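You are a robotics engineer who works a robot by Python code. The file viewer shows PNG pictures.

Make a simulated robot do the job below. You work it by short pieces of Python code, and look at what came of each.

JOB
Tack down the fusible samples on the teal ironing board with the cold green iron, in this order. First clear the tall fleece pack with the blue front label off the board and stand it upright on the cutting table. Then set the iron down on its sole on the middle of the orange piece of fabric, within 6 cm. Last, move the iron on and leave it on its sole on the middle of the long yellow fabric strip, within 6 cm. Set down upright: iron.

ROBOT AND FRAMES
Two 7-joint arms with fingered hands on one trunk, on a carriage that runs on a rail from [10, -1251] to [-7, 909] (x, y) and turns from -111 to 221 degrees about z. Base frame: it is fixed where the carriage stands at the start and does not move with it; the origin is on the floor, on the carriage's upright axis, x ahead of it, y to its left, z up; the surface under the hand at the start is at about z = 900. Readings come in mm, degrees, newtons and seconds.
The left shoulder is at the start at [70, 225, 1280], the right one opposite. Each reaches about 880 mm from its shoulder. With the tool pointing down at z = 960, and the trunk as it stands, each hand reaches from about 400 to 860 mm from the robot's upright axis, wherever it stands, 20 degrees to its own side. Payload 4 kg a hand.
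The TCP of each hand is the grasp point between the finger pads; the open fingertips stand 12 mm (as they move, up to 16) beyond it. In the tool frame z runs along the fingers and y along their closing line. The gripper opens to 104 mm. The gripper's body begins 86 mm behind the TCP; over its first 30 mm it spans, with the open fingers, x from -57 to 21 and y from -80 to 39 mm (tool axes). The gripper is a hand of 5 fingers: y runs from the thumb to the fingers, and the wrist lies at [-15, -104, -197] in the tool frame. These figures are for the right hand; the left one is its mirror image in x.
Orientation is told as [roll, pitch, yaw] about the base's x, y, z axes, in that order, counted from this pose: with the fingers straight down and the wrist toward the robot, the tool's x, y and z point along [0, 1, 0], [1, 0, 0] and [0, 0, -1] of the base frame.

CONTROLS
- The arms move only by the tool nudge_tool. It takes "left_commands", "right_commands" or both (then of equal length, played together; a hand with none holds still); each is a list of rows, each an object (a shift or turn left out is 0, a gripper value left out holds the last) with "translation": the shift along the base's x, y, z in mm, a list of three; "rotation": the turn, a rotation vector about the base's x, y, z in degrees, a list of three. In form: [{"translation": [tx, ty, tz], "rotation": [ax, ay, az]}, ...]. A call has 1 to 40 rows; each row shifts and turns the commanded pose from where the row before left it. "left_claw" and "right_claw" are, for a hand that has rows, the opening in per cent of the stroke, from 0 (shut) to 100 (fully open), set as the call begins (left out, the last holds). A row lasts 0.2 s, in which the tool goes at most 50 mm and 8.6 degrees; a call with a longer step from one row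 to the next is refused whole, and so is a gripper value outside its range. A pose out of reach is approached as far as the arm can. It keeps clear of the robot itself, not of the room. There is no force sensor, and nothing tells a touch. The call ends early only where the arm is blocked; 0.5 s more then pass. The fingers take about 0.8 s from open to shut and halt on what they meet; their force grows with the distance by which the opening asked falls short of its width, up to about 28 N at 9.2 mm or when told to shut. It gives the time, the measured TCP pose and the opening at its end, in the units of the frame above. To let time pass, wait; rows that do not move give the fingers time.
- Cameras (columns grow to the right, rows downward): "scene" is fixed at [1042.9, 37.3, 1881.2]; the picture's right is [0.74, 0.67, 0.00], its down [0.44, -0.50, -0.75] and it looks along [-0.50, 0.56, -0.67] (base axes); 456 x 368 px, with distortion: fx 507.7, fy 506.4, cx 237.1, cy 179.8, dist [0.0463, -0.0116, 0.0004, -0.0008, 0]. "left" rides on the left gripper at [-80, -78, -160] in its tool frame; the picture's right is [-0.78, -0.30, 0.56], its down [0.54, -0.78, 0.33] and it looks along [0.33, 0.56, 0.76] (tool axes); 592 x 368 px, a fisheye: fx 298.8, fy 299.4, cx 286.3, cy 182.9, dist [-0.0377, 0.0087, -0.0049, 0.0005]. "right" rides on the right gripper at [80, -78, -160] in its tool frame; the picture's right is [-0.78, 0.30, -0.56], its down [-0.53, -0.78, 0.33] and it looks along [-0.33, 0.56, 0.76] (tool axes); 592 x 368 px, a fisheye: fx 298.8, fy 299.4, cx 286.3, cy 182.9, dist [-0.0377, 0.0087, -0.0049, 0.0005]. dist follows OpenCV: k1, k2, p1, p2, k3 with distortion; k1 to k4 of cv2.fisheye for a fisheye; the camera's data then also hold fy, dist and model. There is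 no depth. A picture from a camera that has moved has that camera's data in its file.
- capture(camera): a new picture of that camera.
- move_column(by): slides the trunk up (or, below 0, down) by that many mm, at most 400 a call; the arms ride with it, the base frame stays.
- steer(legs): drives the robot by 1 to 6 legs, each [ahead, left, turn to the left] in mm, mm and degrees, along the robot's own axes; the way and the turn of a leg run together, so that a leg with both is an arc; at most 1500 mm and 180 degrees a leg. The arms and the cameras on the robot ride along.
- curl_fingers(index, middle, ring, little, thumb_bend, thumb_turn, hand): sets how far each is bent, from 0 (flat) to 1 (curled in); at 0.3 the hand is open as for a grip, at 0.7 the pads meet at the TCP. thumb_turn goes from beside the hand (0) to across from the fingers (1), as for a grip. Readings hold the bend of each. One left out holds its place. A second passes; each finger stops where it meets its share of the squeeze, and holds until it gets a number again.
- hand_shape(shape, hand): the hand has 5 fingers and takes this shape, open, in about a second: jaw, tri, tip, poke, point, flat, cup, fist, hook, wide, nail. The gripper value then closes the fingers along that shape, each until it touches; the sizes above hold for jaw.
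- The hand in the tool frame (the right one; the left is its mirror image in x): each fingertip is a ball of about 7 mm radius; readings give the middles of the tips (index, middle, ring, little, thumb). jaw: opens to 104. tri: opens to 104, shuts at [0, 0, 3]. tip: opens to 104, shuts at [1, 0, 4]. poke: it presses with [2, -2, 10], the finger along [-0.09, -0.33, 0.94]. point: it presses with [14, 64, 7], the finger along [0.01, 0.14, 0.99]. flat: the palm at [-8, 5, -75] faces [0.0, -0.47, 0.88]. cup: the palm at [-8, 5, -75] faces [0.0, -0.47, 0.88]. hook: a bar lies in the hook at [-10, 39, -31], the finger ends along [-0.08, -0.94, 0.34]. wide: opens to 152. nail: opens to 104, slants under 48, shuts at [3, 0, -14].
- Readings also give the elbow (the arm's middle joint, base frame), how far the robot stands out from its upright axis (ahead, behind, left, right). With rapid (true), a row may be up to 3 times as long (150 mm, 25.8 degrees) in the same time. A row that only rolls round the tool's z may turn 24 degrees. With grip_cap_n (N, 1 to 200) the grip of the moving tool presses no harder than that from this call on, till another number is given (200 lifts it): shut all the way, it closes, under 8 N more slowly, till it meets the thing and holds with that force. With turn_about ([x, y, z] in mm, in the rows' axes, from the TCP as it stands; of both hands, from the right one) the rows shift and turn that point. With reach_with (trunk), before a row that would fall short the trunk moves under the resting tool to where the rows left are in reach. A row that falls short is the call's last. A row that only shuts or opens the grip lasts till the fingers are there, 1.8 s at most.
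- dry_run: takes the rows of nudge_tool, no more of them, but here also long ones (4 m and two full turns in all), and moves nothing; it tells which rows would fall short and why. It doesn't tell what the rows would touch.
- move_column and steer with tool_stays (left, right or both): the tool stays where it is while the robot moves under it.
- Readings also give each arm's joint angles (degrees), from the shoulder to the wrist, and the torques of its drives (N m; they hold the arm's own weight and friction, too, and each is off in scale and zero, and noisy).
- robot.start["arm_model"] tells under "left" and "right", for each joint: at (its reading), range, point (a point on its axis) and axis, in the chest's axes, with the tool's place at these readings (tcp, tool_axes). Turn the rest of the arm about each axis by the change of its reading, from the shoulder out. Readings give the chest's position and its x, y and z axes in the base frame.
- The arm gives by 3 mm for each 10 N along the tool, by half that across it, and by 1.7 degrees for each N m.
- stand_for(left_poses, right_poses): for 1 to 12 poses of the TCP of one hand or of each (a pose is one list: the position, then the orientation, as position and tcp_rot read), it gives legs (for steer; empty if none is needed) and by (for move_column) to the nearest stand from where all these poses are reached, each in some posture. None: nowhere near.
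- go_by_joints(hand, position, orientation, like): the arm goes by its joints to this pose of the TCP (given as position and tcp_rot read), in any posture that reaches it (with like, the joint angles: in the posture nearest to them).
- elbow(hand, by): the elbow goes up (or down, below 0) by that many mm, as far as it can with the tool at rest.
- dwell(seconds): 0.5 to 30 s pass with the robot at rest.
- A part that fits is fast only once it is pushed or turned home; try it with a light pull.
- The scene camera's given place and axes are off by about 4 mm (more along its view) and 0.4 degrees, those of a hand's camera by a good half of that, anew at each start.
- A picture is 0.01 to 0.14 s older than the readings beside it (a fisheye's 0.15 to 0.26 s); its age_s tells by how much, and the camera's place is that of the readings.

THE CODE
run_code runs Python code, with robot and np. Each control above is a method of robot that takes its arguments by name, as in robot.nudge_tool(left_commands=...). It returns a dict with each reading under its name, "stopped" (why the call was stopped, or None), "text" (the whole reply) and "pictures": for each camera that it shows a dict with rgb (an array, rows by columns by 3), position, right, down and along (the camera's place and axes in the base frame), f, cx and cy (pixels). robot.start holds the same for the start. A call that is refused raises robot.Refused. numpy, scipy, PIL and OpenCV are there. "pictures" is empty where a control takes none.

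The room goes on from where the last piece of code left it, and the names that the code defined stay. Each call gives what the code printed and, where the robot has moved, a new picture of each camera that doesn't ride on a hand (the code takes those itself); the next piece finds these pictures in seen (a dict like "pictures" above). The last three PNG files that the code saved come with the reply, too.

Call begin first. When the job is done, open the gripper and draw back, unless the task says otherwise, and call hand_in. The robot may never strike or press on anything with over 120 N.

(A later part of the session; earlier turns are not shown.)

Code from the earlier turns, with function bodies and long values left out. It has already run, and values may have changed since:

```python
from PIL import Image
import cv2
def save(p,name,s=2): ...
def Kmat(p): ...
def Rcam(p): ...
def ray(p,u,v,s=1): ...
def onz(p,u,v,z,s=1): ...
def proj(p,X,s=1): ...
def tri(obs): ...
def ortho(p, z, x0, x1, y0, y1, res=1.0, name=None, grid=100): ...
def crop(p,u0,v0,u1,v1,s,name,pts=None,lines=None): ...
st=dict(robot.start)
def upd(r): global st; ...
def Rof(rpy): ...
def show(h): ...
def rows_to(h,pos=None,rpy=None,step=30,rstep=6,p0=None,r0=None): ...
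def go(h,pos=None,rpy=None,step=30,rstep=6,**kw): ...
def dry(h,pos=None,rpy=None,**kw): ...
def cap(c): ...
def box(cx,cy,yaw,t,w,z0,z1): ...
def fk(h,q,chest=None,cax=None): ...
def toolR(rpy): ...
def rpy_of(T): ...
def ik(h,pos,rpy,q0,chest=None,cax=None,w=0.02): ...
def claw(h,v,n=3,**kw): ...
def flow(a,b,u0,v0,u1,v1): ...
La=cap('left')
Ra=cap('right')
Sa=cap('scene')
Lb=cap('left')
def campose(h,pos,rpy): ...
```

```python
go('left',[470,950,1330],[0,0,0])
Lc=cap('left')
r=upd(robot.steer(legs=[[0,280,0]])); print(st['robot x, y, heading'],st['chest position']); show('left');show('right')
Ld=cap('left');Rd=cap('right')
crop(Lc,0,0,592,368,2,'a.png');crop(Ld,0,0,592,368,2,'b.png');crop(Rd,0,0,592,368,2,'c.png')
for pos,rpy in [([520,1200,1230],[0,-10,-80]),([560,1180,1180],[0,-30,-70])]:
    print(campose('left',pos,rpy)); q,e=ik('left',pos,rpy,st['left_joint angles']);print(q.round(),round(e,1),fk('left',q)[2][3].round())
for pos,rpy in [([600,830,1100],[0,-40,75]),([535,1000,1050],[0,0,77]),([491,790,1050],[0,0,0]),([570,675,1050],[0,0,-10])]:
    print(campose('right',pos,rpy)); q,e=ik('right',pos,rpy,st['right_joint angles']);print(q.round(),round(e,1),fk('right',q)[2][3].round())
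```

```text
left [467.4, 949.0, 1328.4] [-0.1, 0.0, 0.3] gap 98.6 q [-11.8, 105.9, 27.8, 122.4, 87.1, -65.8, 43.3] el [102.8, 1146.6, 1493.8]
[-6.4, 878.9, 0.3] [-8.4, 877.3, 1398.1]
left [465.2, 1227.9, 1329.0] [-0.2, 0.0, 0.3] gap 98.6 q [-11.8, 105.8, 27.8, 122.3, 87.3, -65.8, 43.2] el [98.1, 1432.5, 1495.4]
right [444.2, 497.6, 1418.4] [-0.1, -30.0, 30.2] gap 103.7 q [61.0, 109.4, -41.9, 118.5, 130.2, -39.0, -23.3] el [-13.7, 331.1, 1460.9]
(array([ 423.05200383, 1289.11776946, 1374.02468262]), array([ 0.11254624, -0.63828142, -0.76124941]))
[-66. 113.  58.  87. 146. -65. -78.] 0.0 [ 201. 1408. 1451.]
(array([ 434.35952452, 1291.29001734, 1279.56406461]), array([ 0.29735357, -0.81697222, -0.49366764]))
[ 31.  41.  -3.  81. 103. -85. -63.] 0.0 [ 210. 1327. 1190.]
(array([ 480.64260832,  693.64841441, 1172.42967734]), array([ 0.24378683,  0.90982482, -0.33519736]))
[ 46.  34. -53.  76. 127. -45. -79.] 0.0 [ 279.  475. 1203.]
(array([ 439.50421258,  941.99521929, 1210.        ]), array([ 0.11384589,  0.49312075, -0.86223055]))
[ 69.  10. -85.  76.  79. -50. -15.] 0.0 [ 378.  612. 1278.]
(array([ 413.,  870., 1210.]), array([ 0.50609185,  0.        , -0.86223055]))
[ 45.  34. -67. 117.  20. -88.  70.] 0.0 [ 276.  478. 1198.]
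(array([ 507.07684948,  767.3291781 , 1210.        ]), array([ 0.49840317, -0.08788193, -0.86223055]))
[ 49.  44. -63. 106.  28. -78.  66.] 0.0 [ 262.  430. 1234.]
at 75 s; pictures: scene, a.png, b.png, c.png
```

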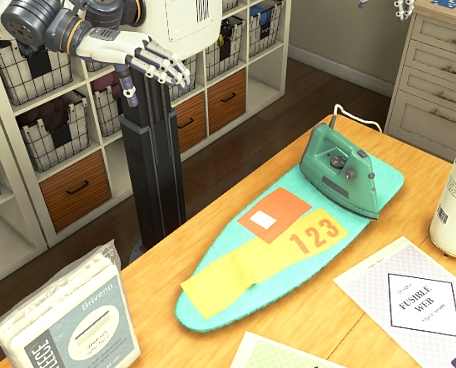

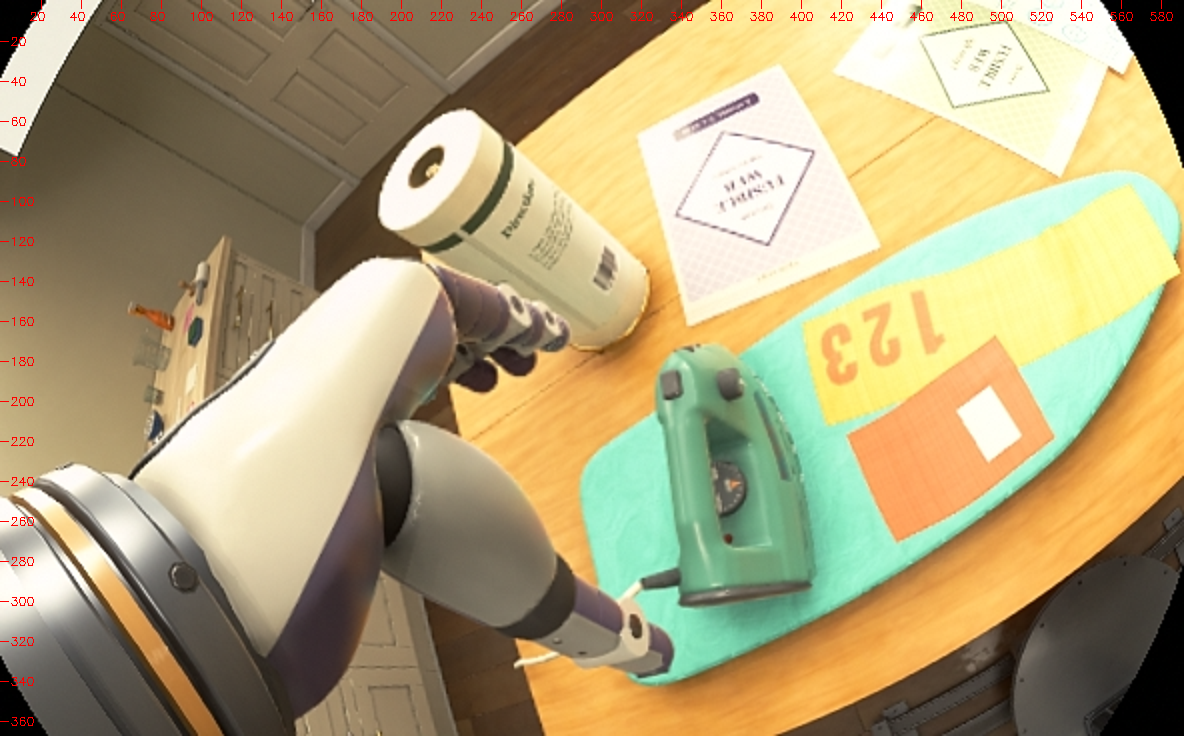

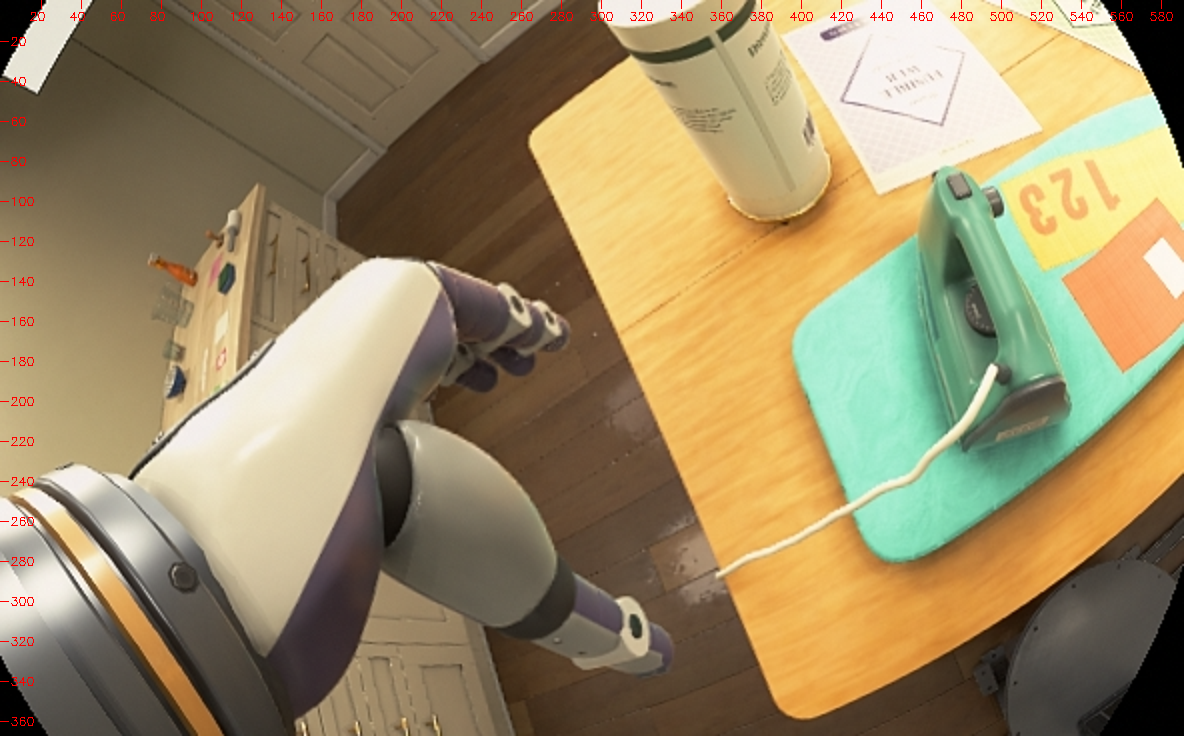

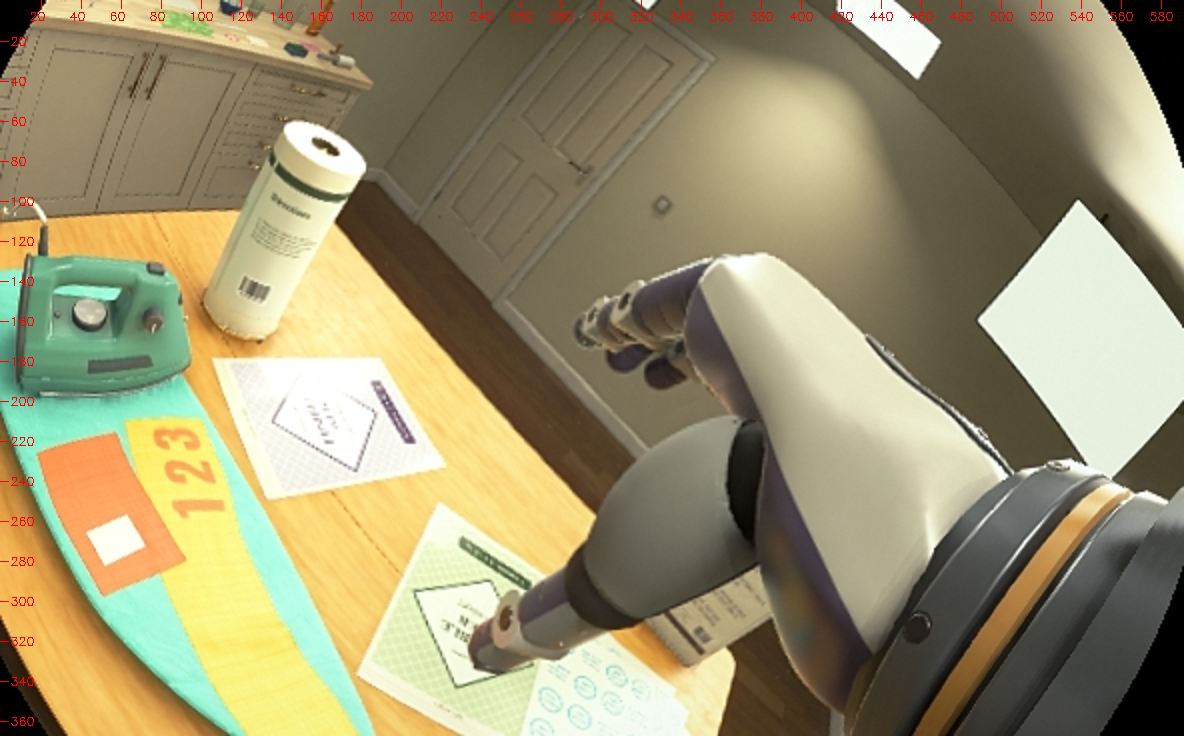

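```python
dry('right',[560,780,1280],[0,-40,72])
go('right',[560,780,1280],[0,-40,72])
Re=cap('right')
dry('right',[600,830,1060],[0,-45,75])
crop(Re,0,0,592,368,2,'a.png')
```

```text
every row is in reach
right fingertips at the last pose, as now bent (base frame): [[569.0, 830.0, 1316.0], [585.0, 826.0, 1316.0], [601.0, 818.0, 1319.0], [611.0, 800.0, 1333.0], [547.0, 742.0, 1242.0]]
right [561.8, 781.9, 1282.1] [-0.5, -40.0, 72.3] gap 103.7 q [55.1, 50.2, -47.3, 100.0, 119.9, -44.5, -48.6] el [260.1, 404.5, 1279.3]
every row is in reach
right fingertips at the last pose, as now bent (base frame): [[605.0, 874.0, 1099.0], [621.0, 871.0, 1099.0], [637.0, 864.0, 1101.0], [648.0, 846.0, 1113.0], [588.0, 792.0, 1017.0]]
at 78 s; pictures: scene, a.png
```

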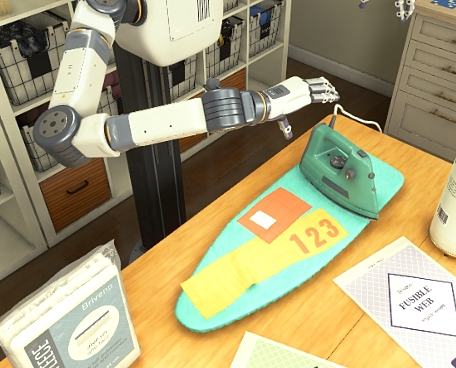

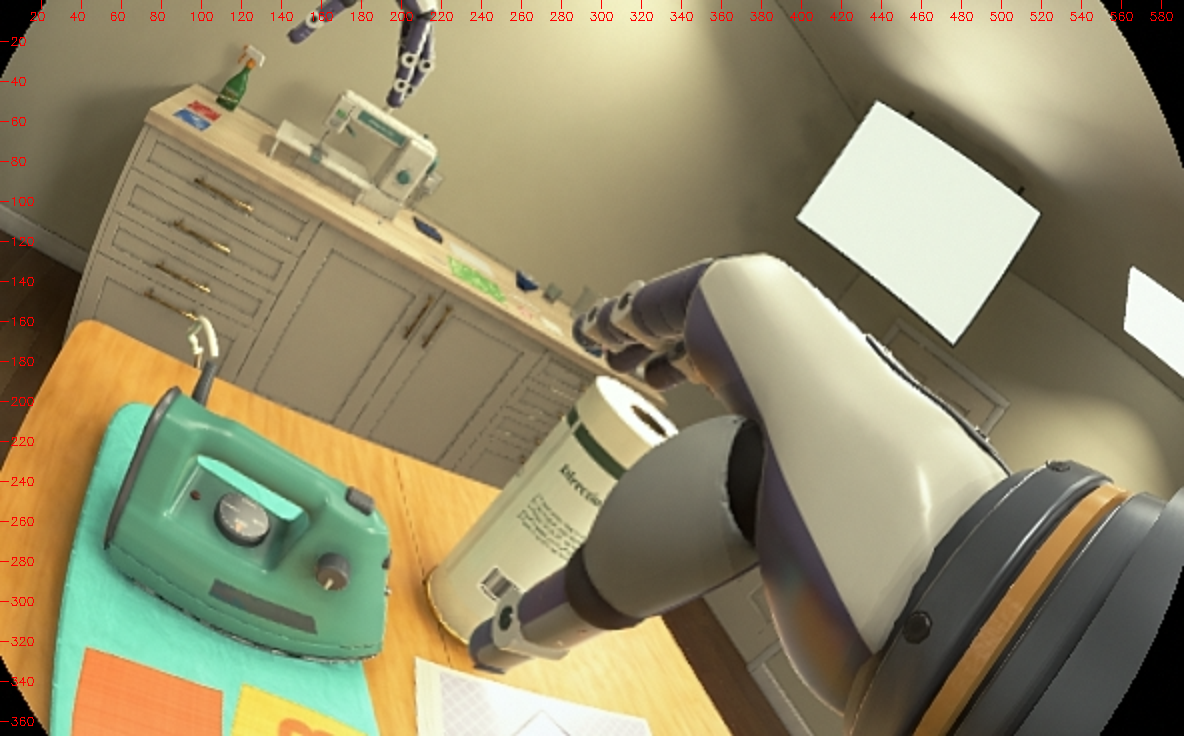

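```python
go('right',[600,830,1040],[0,-42,75])
Rf=cap('right'); print(Rf['position'])
crop(Rf,0,0,592,368,2,'a.png')
def planeview(p,o,ex,ey,a0,a1,b0,b1,res,name,grid=20):
    o=np.array(o,float);ex=np.array(ex,float);ey=np.array(ey,float)
    A,B=np.meshgrid(np.arange(a0,a1,res),np.arange(b1,b0,-res))
    uv=proj(p,o+A.reshape(-1,1)*ex+B.reshape(-1,1)*ey).astype(np.float32)
    im=np.ascontiguousarray(cv2.remap(p['rgb'],uv[:,0].reshape(A.shape),uv[:,1].reshape(A.shape),cv2.INTER_CUBIC)); ov=im.copy()
    for a in range(int(np.ceil(a0/grid)*grid),int(a1),grid):
        c=int((a-a0)/res);cv2.line(ov,(c,0),(c,im.shape[0]),(0,0,255),1)
        for I in(im,ov):cv2.putText(I,str(a),(c+2,12),0,0.4,(255,0,0),1)
    for b in range(int(np.ceil(b0/grid)*grid),int(b1),grid):
        r=int((b1-b)/res);cv2.line(ov,(0,r),(im.shape[1],r),(0,0,255),1)
        for I in(im,ov):cv2.putText(I,str(b),(2,r-2),0,0.4,(255,0,0),1)
    im=cv2.addWeighted(im,0.7,ov,0.3,0); 
    if name: Image.fromarray(im).save(name)
    return im
print('button',tri([(La,408.5,148,1),(Lc,335,191,1),(Ld,479.5,92.5,1),(Re,180,248.5,1),(Rd,77.5,133.5,1)]))
print('cord boot top',tri([(La,406,252.5,1),(Lc,320.5,291,1),(Re,105.5,178.5,1),(Rd,21.5,112,1)]))
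print('lamp',tri([(Lc,364,268.5,1),(Re,97.5,247,1),(Rd,27.7,156.7,1)]))
print('orange c',tri([(La,480,183,1),(Lc,423.5,217.5,1),(Ld,530.5,138.5,1),(Re,111,346,1),(Rd,58.5,216,1)]))
print('orange c',tri([(La,508.5,234.5,1),(Lc,448.5,270.5,1),(Ld,561.5,185.5,1),(Re,42.5,323.5,1),(Rd,18.5,226,1)]))
```

```text
right [598.7, 830.5, 1038.8] [0.4, -41.9, 74.8] gap 103.7 q [38.1, 27.7, -45.1, 67.1, 125.1, -51.1, -88.7] el [267.2, 513.4, 1165.1]
[ 479.   691.9 1106.9]
button (array([ 609.4,  968.5, 1096.2]), [2.1, 0.8, 1.1, 1.9, 2.5])
cord boot top (array([ 477.1, 1044.9, 1106.8]), [2.0, 1.7, 2.7, 2.3])
lamp (array([ 500.6, 1000.1, 1012.2]), [1.2, 1.4, 2.0])
orange c (array([549.6, 874.3, 934.6]), [2.2, 1.1, 1.7, 2.0, 2.6])
orange c (array([436.8, 878.6, 934.7]), [2.6, 0.8, 2.1, 1.3, 1.7])
at 81 s; pictures: scene, a.png
```

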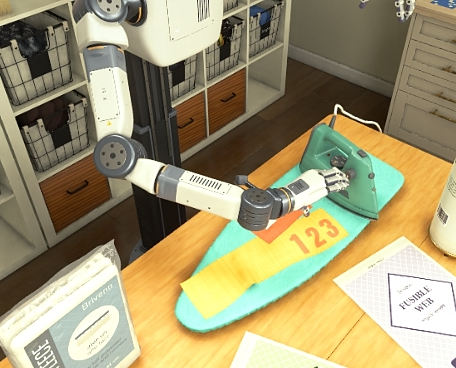

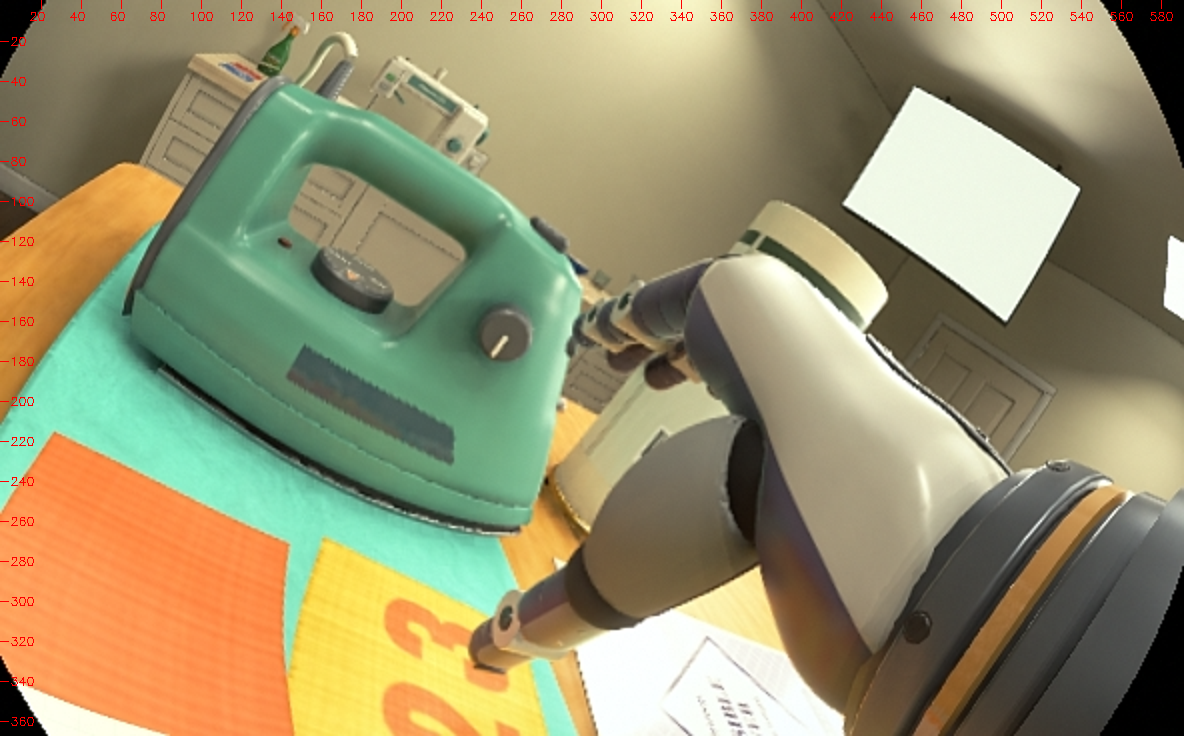

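```python
yaw=np.radians(-16.5); ex=np.array([np.cos(yaw),np.sin(yaw),0]); ey=np.array([-np.sin(yaw),np.cos(yaw),0]); ez=np.array([0,0,1.])
O=np.array([609.4,968.5,0])-70*ex
print(O)
planeview(Rf,O,ex,ez,-130,190,900,1160,0.3,'a.png')
ims=[planeview(p,O+[0,0,1076],ex,ey,-120,130,-60,60,0.3,None) for p in (La,Lc,Ld)]
Image.fromarray(np.vstack(ims)).save('b.png')
print('nose',tri([(Rf,259.5,266,1),(Re,184,329.5,1),(Sa,376.5,220,1)]))
```

```text
[542.28261856 988.38107413   0.        ]
nose (array([702.6, 949.6, 929.1]), [3.3, 6.6, 4.1])
at 81 s; pictures: a.png, b.png
```

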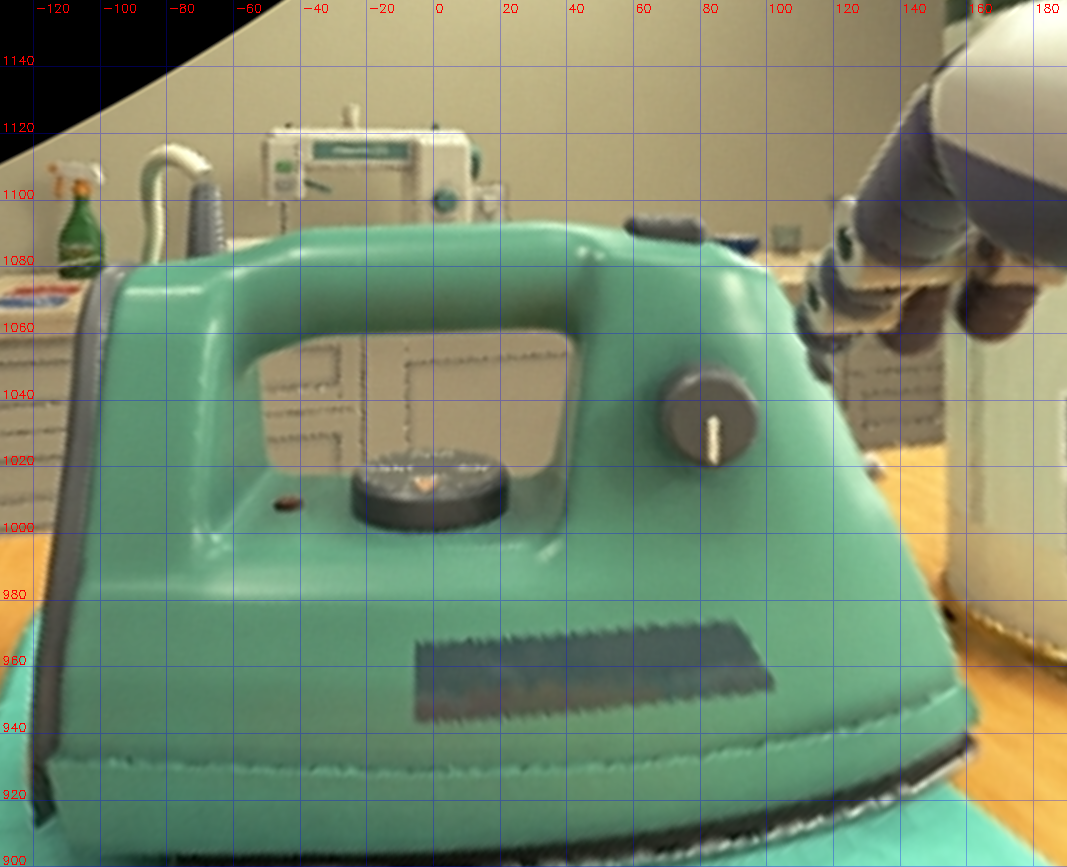

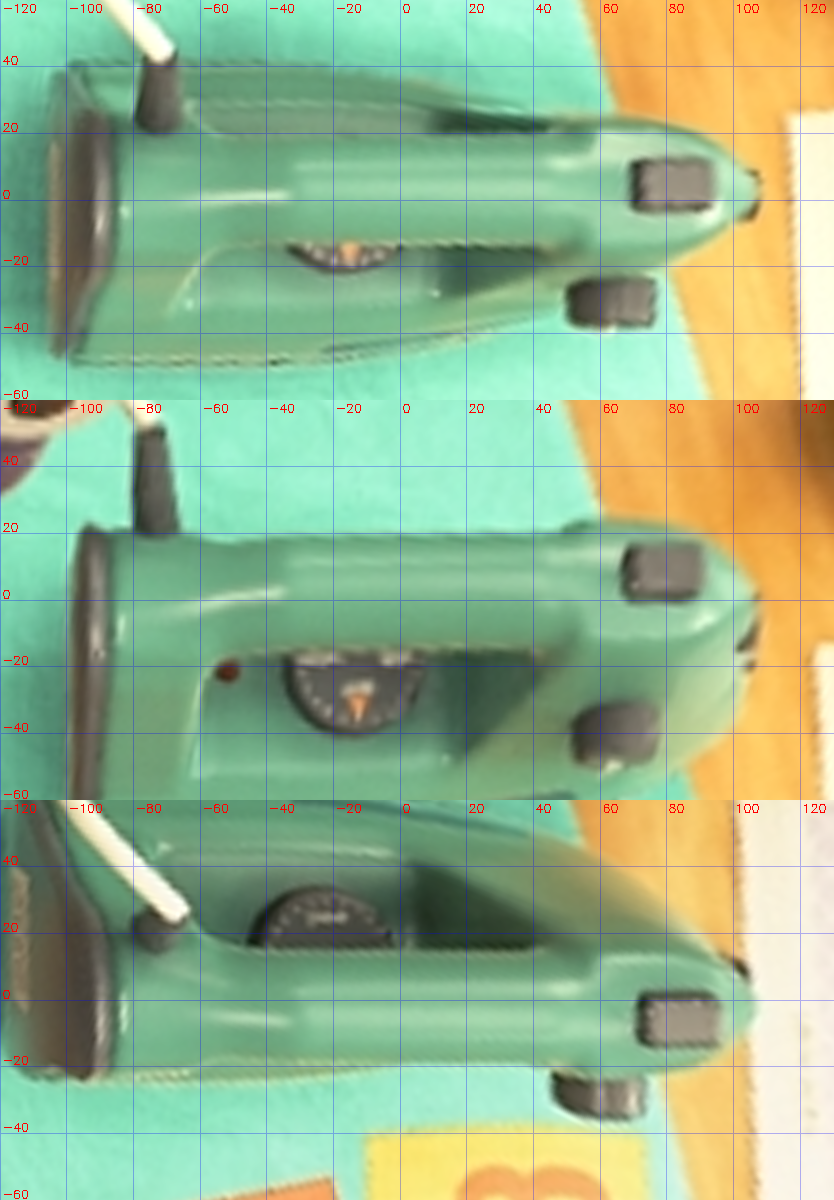

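```python
go('right',[590,800,1190],[0,-45,72])
go('left',[540,1050,1290],[0,0,-12])
def handview(h,p,name=None,x=0):
    T=toolR(st[h+'_tcp_rot']); o=np.array(st[h+'_position'])+x*T[:,0]
    return planeview(p,o,T[:,1],-T[:,2],-90,90,-30,130,0.45,name)
ims=[]
for v in (100,30,0):
    claw('left',v,n=5,grip_cap_n=200); ims.append(handview('left',cap('right')))
for b,tb in ((0.8,0.6),(0.9,0.6),(1.0,0.55)):
    upd(robot.curl_fingers(index=b,middle=b,ring=b,little=b,thumb_bend=0.45,hand='left')); print(st['left_bend'],st['left_fingertips']); ims.append(handview('left',cap('right')))
Image.fromarray(np.vstack([np.hstack(ims[:3]),np.hstack(ims[3:])])).save('a.png')
```

```text
right [590.1, 799.9, 1190.0] [-0.1, -44.8, 72.2] gap 103.7 q [44.3, 41.5, -44.6, 89.0, 125.3, -43.9, -68.0] el [259.0, 444.2, 1218.9]
left [542.9, 1049.9, 1289.9] [0.1, -0.1, -11.9] gap 98.6 q [-41.7, 138.7, 45.1, 114.5, 85.5, -46.0, 60.3] el [248.6, 1319.7, 1588.9]
left [542.5, 1048.9, 1289.4] [0.1, -0.1, -11.9] gap 98.6 q [-41.7, 138.7, 45.1, 114.6, 85.5, -46.0, 60.3] el [248.6, 1319.7, 1588.9]
[0.3, 0.3, 0.3, 0.3, 0.34, 0.98] [[-5.6, 58.2, 3.2], [11.7, 59.2, 4.3], [27.9, 60.9, -0.6], [42.9, 57.5, -18.8], [0.3, -58.9, 2.0]] [13.82, 4.26, 4.64, -3.45, -0.62, 0.32, 0.01]
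left [542.5, 1048.9, 1289.5] [0.1, -0.1, -11.9] gap 30.1 q [-41.7, 138.7, 45.1, 114.5, 85.5, -46.0, 60.3] el [248.6, 1319.7, 1588.9]
[0.58, 0.58, 0.58, 0.58, 0.59, 1.0] [[-5.6, 21.9, 3.9], [10.3, 22.4, 3.8], [27.1, 22.9, -0.1], [42.2, 25.6, -12.2], [-0.7, -22.8, 2.0]] [13.75, 3.18, 5.28, -3.83, -0.57, 0.39, 0.09]
left [542.5, 1048.9, 1289.5] [0.1, -0.1, -11.9] gap 0.0 q [-41.7, 138.7, 45.1, 114.5, 85.5, -46.0, 60.3] el [248.6, 1319.7, 1588.9]
[0.7, 0.71, 0.71, 0.71, 0.73, 1.0] [[-8.4, 3.1, 4.1], [10.9, 2.3, 3.3], [27.3, 4.3, 1.6], [42.0, 5.5, -11.7], [1.3, 1.2, 0.8]] [13.45, 3.19, 4.76, -3.25, -0.53, 0.38, 0.03]
[0.75, 0.8, 0.79, 0.78, 0.58, 1.0] [[-4.7, -3.8, -3.4], [9.9, -10.7, -15.6], [25.0, -11.1, -15.7], [35.5, -5.7, -23.6], [6.8, -39.0, 2.8]]
[0.83, 0.9, 0.88, 0.89, 0.44, 1.0] [[-4.4, -16.3, -21.0], [9.3, -13.7, -38.1], [22.5, -18.5, -40.0], [33.0, -15.5, -45.2], [6.8, -40.1, 2.3]]
[0.91, 1.0, 0.99, 0.99, 0.41, 1.0] [[-4.4, -16.6, -41.5], [9.0, -7.0, -56.8], [23.9, -11.6, -61.7], [36.4, -10.2, -66.4], [7.4, -38.4, 1.6]]
at 96 s; pictures: scene, a.png
```

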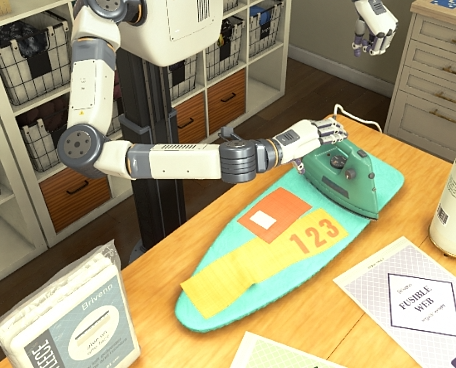

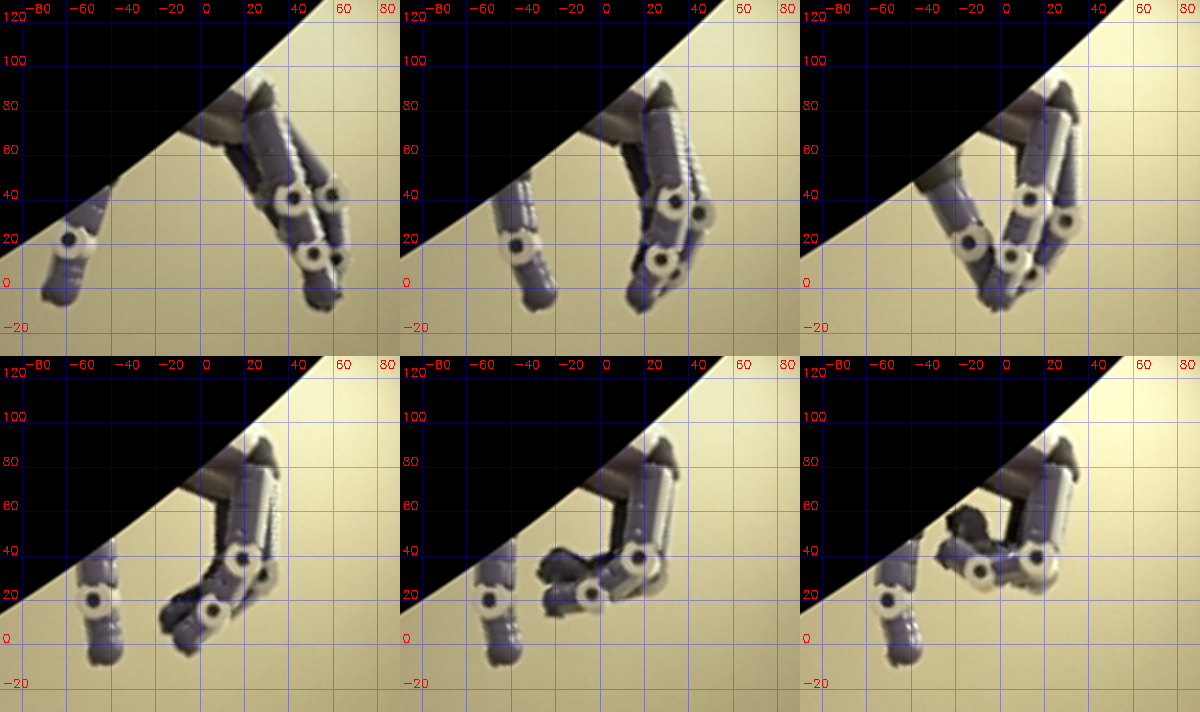

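```python
upd(robot.hand_shape(shape='jaw',hand='left'))
go('left',[520,1260,1290],[0,-10,-35])
dry('left',[570,1270,1120],[0,-35,-65])
G=O-9*ex+1.0*ey
print(G)
dry('right',[G[0],G[1],1200],[0,0,73.5])
```

```text
left [519.4, 1259.8, 1290.7] [0.0, -10.0, -35.1] gap 94.7 q [-35.4, 98.0, 42.2, 104.6, 112.8, -49.6, -20.3] el [106.5, 1438.1, 1442.1]
left hand would fall short: row 4, 5 (row 4: joint 1, 5 at its end (1 is at the shoulder); short by 38.0 mm and 8.0 degrees; another posture of the arm reaches the last pose; with reach_with the robot looks for a place from which the rows are in reach)
left fingertips at the last pose, as now bent (base frame): [[585.0, 1223.0, 1152.0], [600.0, 1229.0, 1151.0], [614.0, 1238.0, 1154.0], [624.0, 1257.0, 1168.0], [549.0, 1314.0, 1085.0]]
[533.93725629 991.89603197   0.        ]
every row is in reach
right fingertips at the last pose, as now bent (base frame): [[544.0, 1050.0, 1197.0], [561.0, 1046.0, 1196.0], [577.0, 1041.0, 1200.0], [591.0, 1035.0, 1219.0], [516.0, 936.0, 1198.0]]
at 101 s; pictures: scene
```

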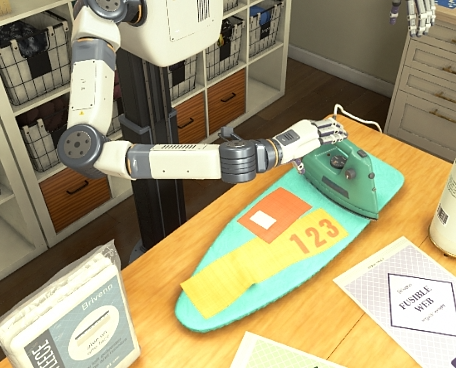

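```python
upd(robot.elbow(hand='left',by=-200)); show('left')
r=dry('left',[570,1270,1120],[0,-35,-65])
if 'every row' in r['text']:
    go('left',[570,1270,1120],[0,-35,-65])
Lg=cap('left'); crop(Lg,0,0,592,368,2,'a.png')
```

```text
left [518.4, 1259.6, 1290.8] [0.1, -10.0, -35.0] gap 94.7 q [-48.3, 96.7, 57.3, 104.4, 110.4, -52.4, -19.0] el [112.6, 1443.2, 1425.3]
left hand would fall short: row 4, 5 (row 4: joint 1, 5 at its end (1 is at the shoulder); short by 37.0 mm and 8.0 degrees; another posture of the arm reaches the last pose; with reach_with the robot looks for a place from which the rows are in reach)
left fingertips at the last pose, as now bent (base frame): [[585.0, 1223.0, 1152.0], [601.0, 1230.0, 1150.0], [615.0, 1238.0, 1153.0], [625.0, 1257.0, 1168.0], [550.0, 1314.0, 1085.0]]
at 105 s; pictures: scene, a.png
```

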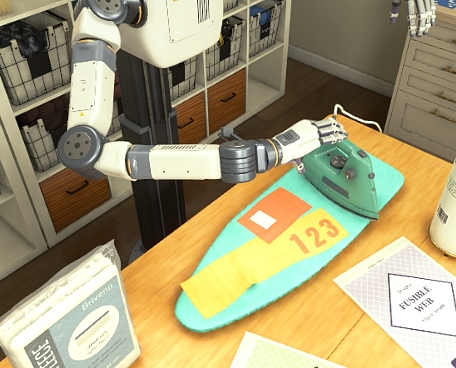

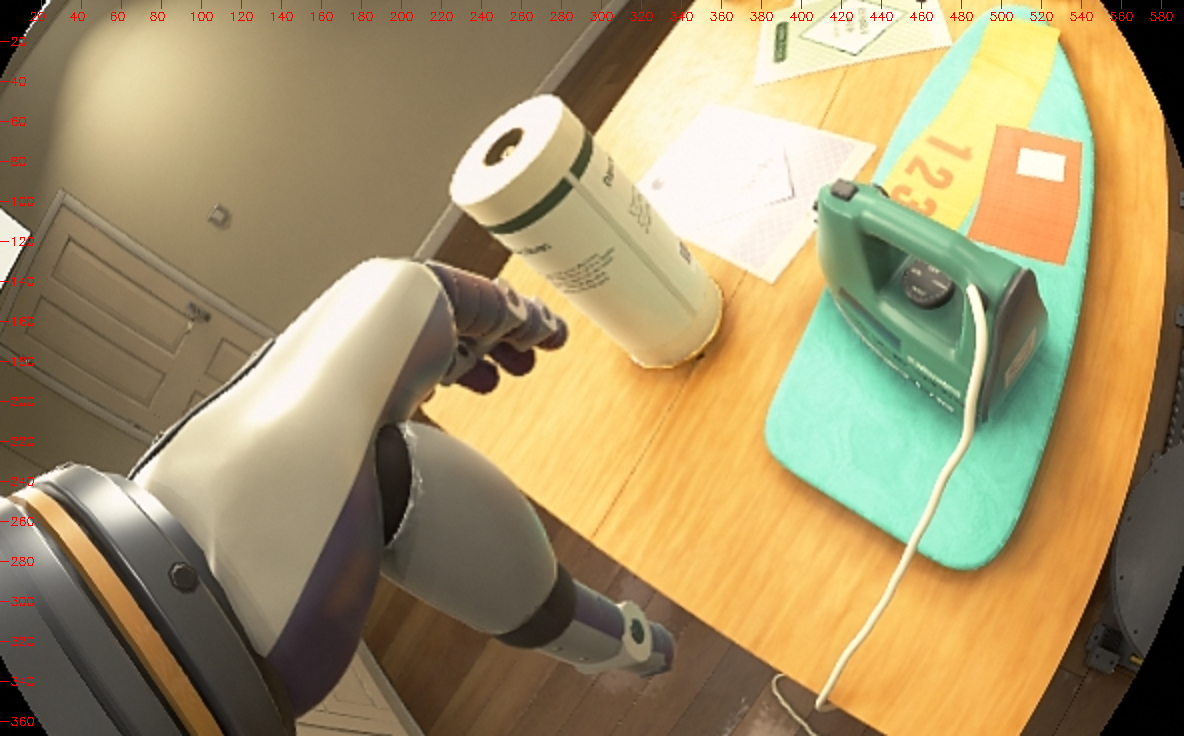

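```python
q,e=ik('left',[520,1300,1300],[0,-25,-55],[31,41,-3,81,103,-85,-63]);print(q.round(),e,fk('left',q)[2][3].round())
try:
    upd(robot.go_by_joints(hand='left',position=[520,1300,1300],orientation=[0,-25,-55],like=q.round().tolist())); show('left')
except robot.Refused as e: print('refused',e)
r=dry('left',[570,1280,1120],[0,-35,-65])
if 'every row' in r['text']:
    go('left',[570,1280,1120],[0,-35,-65])
Lg=cap('left'); crop(Lg,0,0,592,368,2,'a.png')
```

```text
[ 32.  58.   8.  86. 105. -89. -46.] 0.004014986073585369 [ 173. 1395. 1253.]
left [520.6, 1299.6, 1300.5] [0.1, -24.9, -55.0] gap 94.7 q [33.6, 74.8, -12.2, 86.4, 124.7, -72.5, -53.8] el [127.4, 1430.6, 1324.2]
every row is in reach
left fingertips at the last pose, as now bent (base frame): [[585.0, 1233.0, 1152.0], [601.0, 1239.0, 1150.0], [614.0, 1248.0, 1153.0], [625.0, 1267.0, 1168.0], [549.0, 1324.0, 1085.0]]
left [570.3, 1280.9, 1118.3] [0.0, -35.0, -65.2] gap 94.7 q [32.7, 51.5, -16.3, 58.6, 123.3, -81.0, -86.3] el [193.9, 1366.9, 1229.5]
at 114 s; pictures: scene, a.png
```

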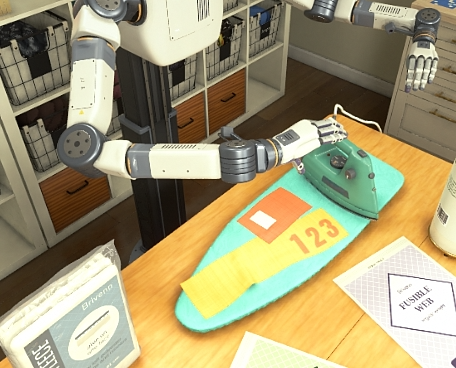

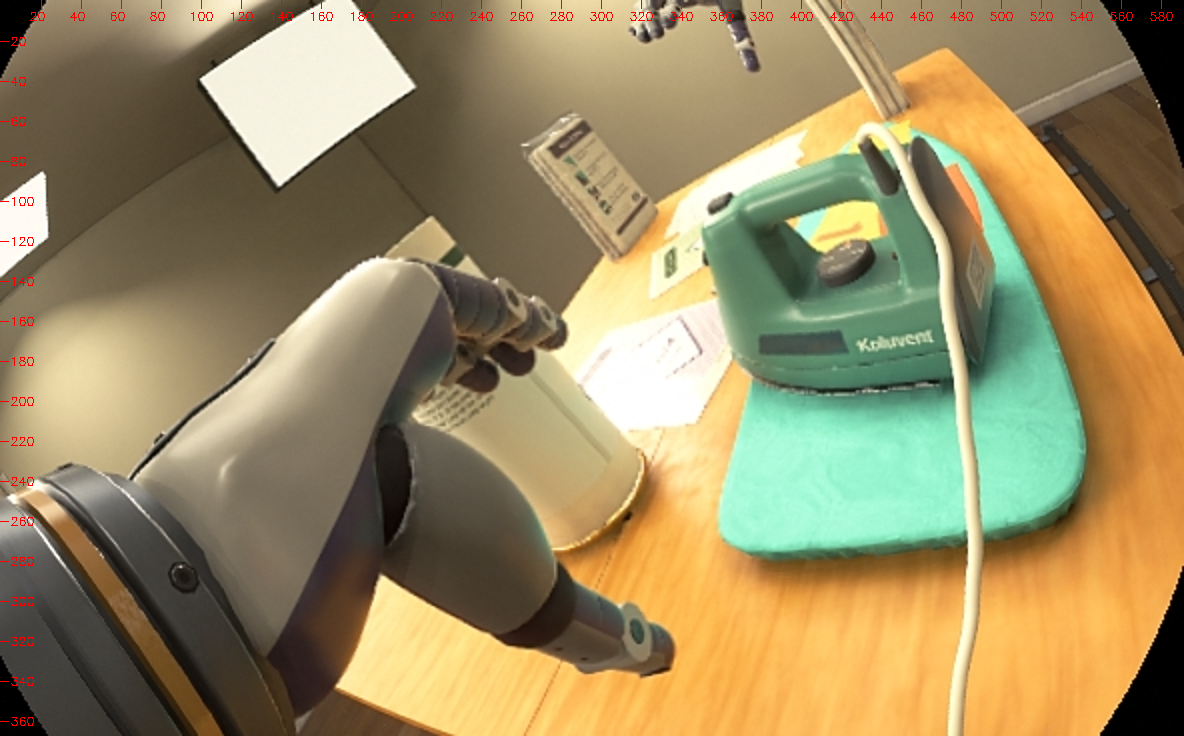

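```python
go('right',[G[0],G[1],1200],[0,0,73.5])
go('right',[G[0],G[1],1135],[0,0,73.5],step=15)
Rg=cap('right');Lh=cap('left')
def ironlines(O,yawd,dz=0):
    y=np.radians(yawd); ex=np.array([np.cos(y),np.sin(y),0]); ey=np.array([-np.sin(y),np.cos(y),0]); O=np.array([O[0],O[1],dz],float)
    f=lambda s,l,z:O+s*ex+l*ey+z*ez
    prof=[(-100,1080),(-60,1083),(-40,1091),(40,1093),(80,1090),(100,1078),(162,943),(160,933),(-85,933)]
    E=[(f(a[0],0,a[1]),f(b[0],0,b[1])) for a,b in zip(prof[:-1],prof[1:])]
    E+=[(f(-50,l,1077),f(42,l,1077)) for l in(-16,16)]+[(f(-50,0,1060),f(42,0,1061))]
    th=np.linspace(0,2*np.pi,13); E+=[(f(-1+23*np.cos(a),23*np.sin(a),1019),f(-1+23*np.cos(b),23*np.sin(b),1019)) for a,b in zip(th[:-1],th[1:])]
    return E
EI=ironlines(O,-16.5)
crop(Rg,0,0,592,368,2,'a.png',lines=EI);crop(Lh,320,0,540,220,4,'b.png',lines=EI)
planeview(Rg,O+[0,0,1077],ex,ey,-120,130,-60,60,0.3,'c.png')
rows=rows_to('right',[G[0],G[1],1045],None,45,8)+[{'translation':[0,0,40]}]+rows_to('right',[491,815,1085],[0,0,-3],45,8,p0=[G[0],G[1],1085],r0=[0,0,73.5])+[{'translation':[0,0,-40]},{'translation':[0,0,40]}]+rows_to('right',[575,700,1085],[0,0,-12],45,8,p0=[491,815,1085],r0=[0,0,-3])+[{'translation':[0,0,-40]}]
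print(robot.dry_run(right_commands=rows)['text'])
```

```text
right [531.8, 993.2, 1200.7] [0.1, -0.2, 73.0] gap 103.7 q [82.6, 14.0, -80.7, 86.2, 83.5, -59.8, -1.9] el [396.7, 591.2, 1359.8]
right [534.8, 990.6, 1134.7] [0.1, -0.3, 73.5] gap 103.7 q [76.2, 14.1, -83.0, 84.6, 79.3, -55.0, -4.8] el [392.4, 592.0, 1323.0]
every row is in reach
right fingertips at the last pose, as now bent (base frame): [[633.0, 694.0, 1042.0], [630.0, 677.0, 1041.0], [627.0, 660.0, 1045.0], [622.0, 646.0, 1064.0], [517.0, 712.0, 1043.0]]
at 124 s; pictures: scene, a.png, b.png, c.png
```

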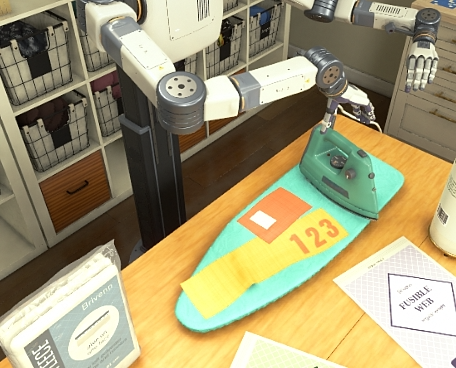

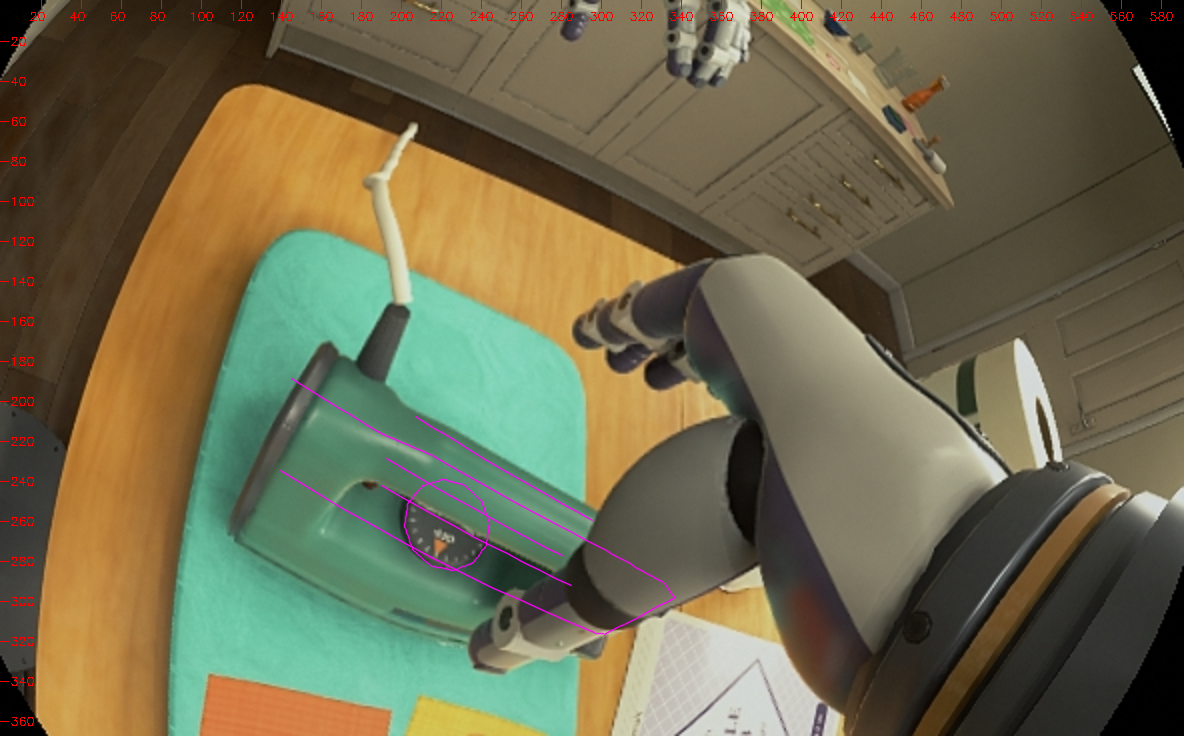

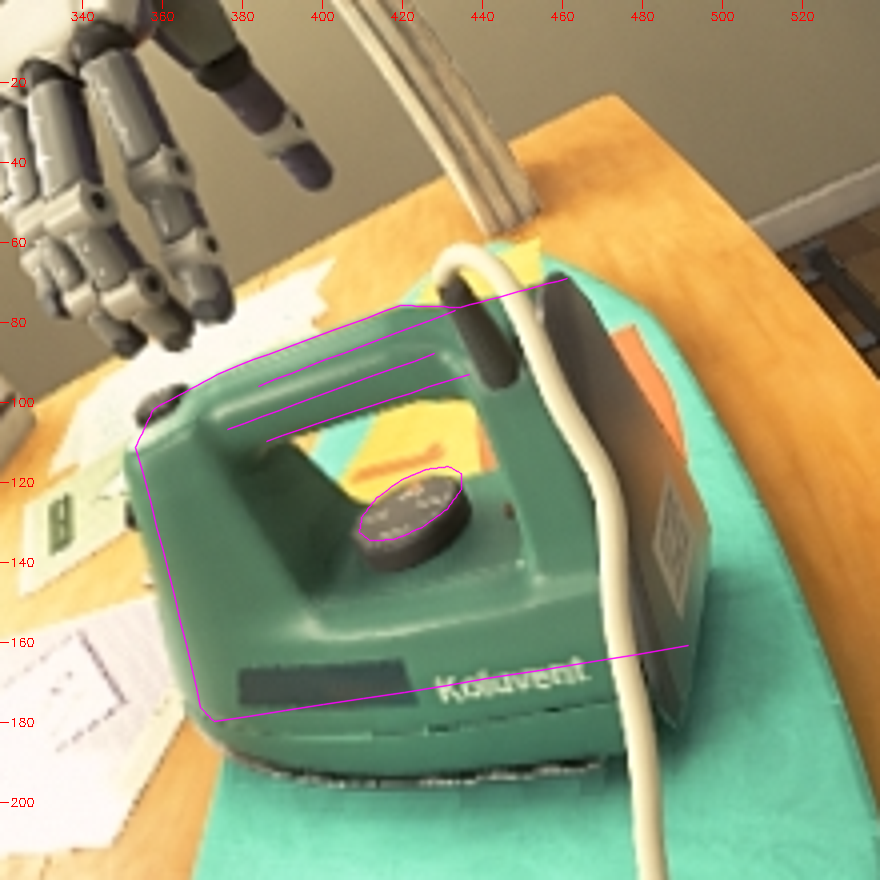

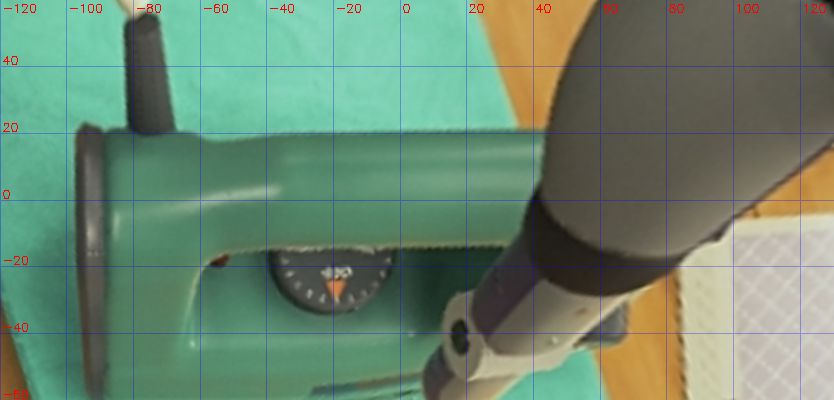

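```python
G=O-8*ex+2.5*ey
go('right',[G[0],G[1],1090],[0,0,73.8],step=12)
go('right',[G[0],G[1],1045],[0,0,73.8],step=10)
claw('right',55,n=4,grip_cap_n=7)
Rh=cap('right');Li=cap('left')
crop(Rh,0,0,592,368,2,'a.png',lines=EI);crop(Li,320,0,540,220,4,'b.png')
```

```text
right [534.9, 993.1, 1089.9] [-0.4, -0.1, 74.1] gap 103.7 q [73.4, 13.2, -86.0, 82.0, 77.7, -51.0, -6.8] el [386.9, 599.3, 1306.8]
right [535.2, 993.2, 1044.1] [-0.1, 0.4, 74.1] gap 103.7 q [69.3, 11.8, -87.3, 78.1, 76.1, -48.1, -9.6] el [379.7, 604.2, 1282.3]
right [535.8, 993.0, 1045.7] [-0.1, 0.4, 74.1] gap 57.2 q [69.3, 11.9, -87.2, 78.1, 76.1, -48.1, -9.6] el [379.7, 604.2, 1282.3]
[0.48, 0.48, 0.48, 0.48, 0.48, 1.0] [[6.8, 36.4, 3.5], [-10.0, 36.0, 3.4], [-26.0, 36.7, 0.2], [-41.7, 37.6, -12.4], [-0.6, -35.7, 2.7]] [18.79, -0.58, 6.42, 3.62, -0.05, 0.72, 0.03]
at 133 s; pictures: scene, a.png, b.png
```

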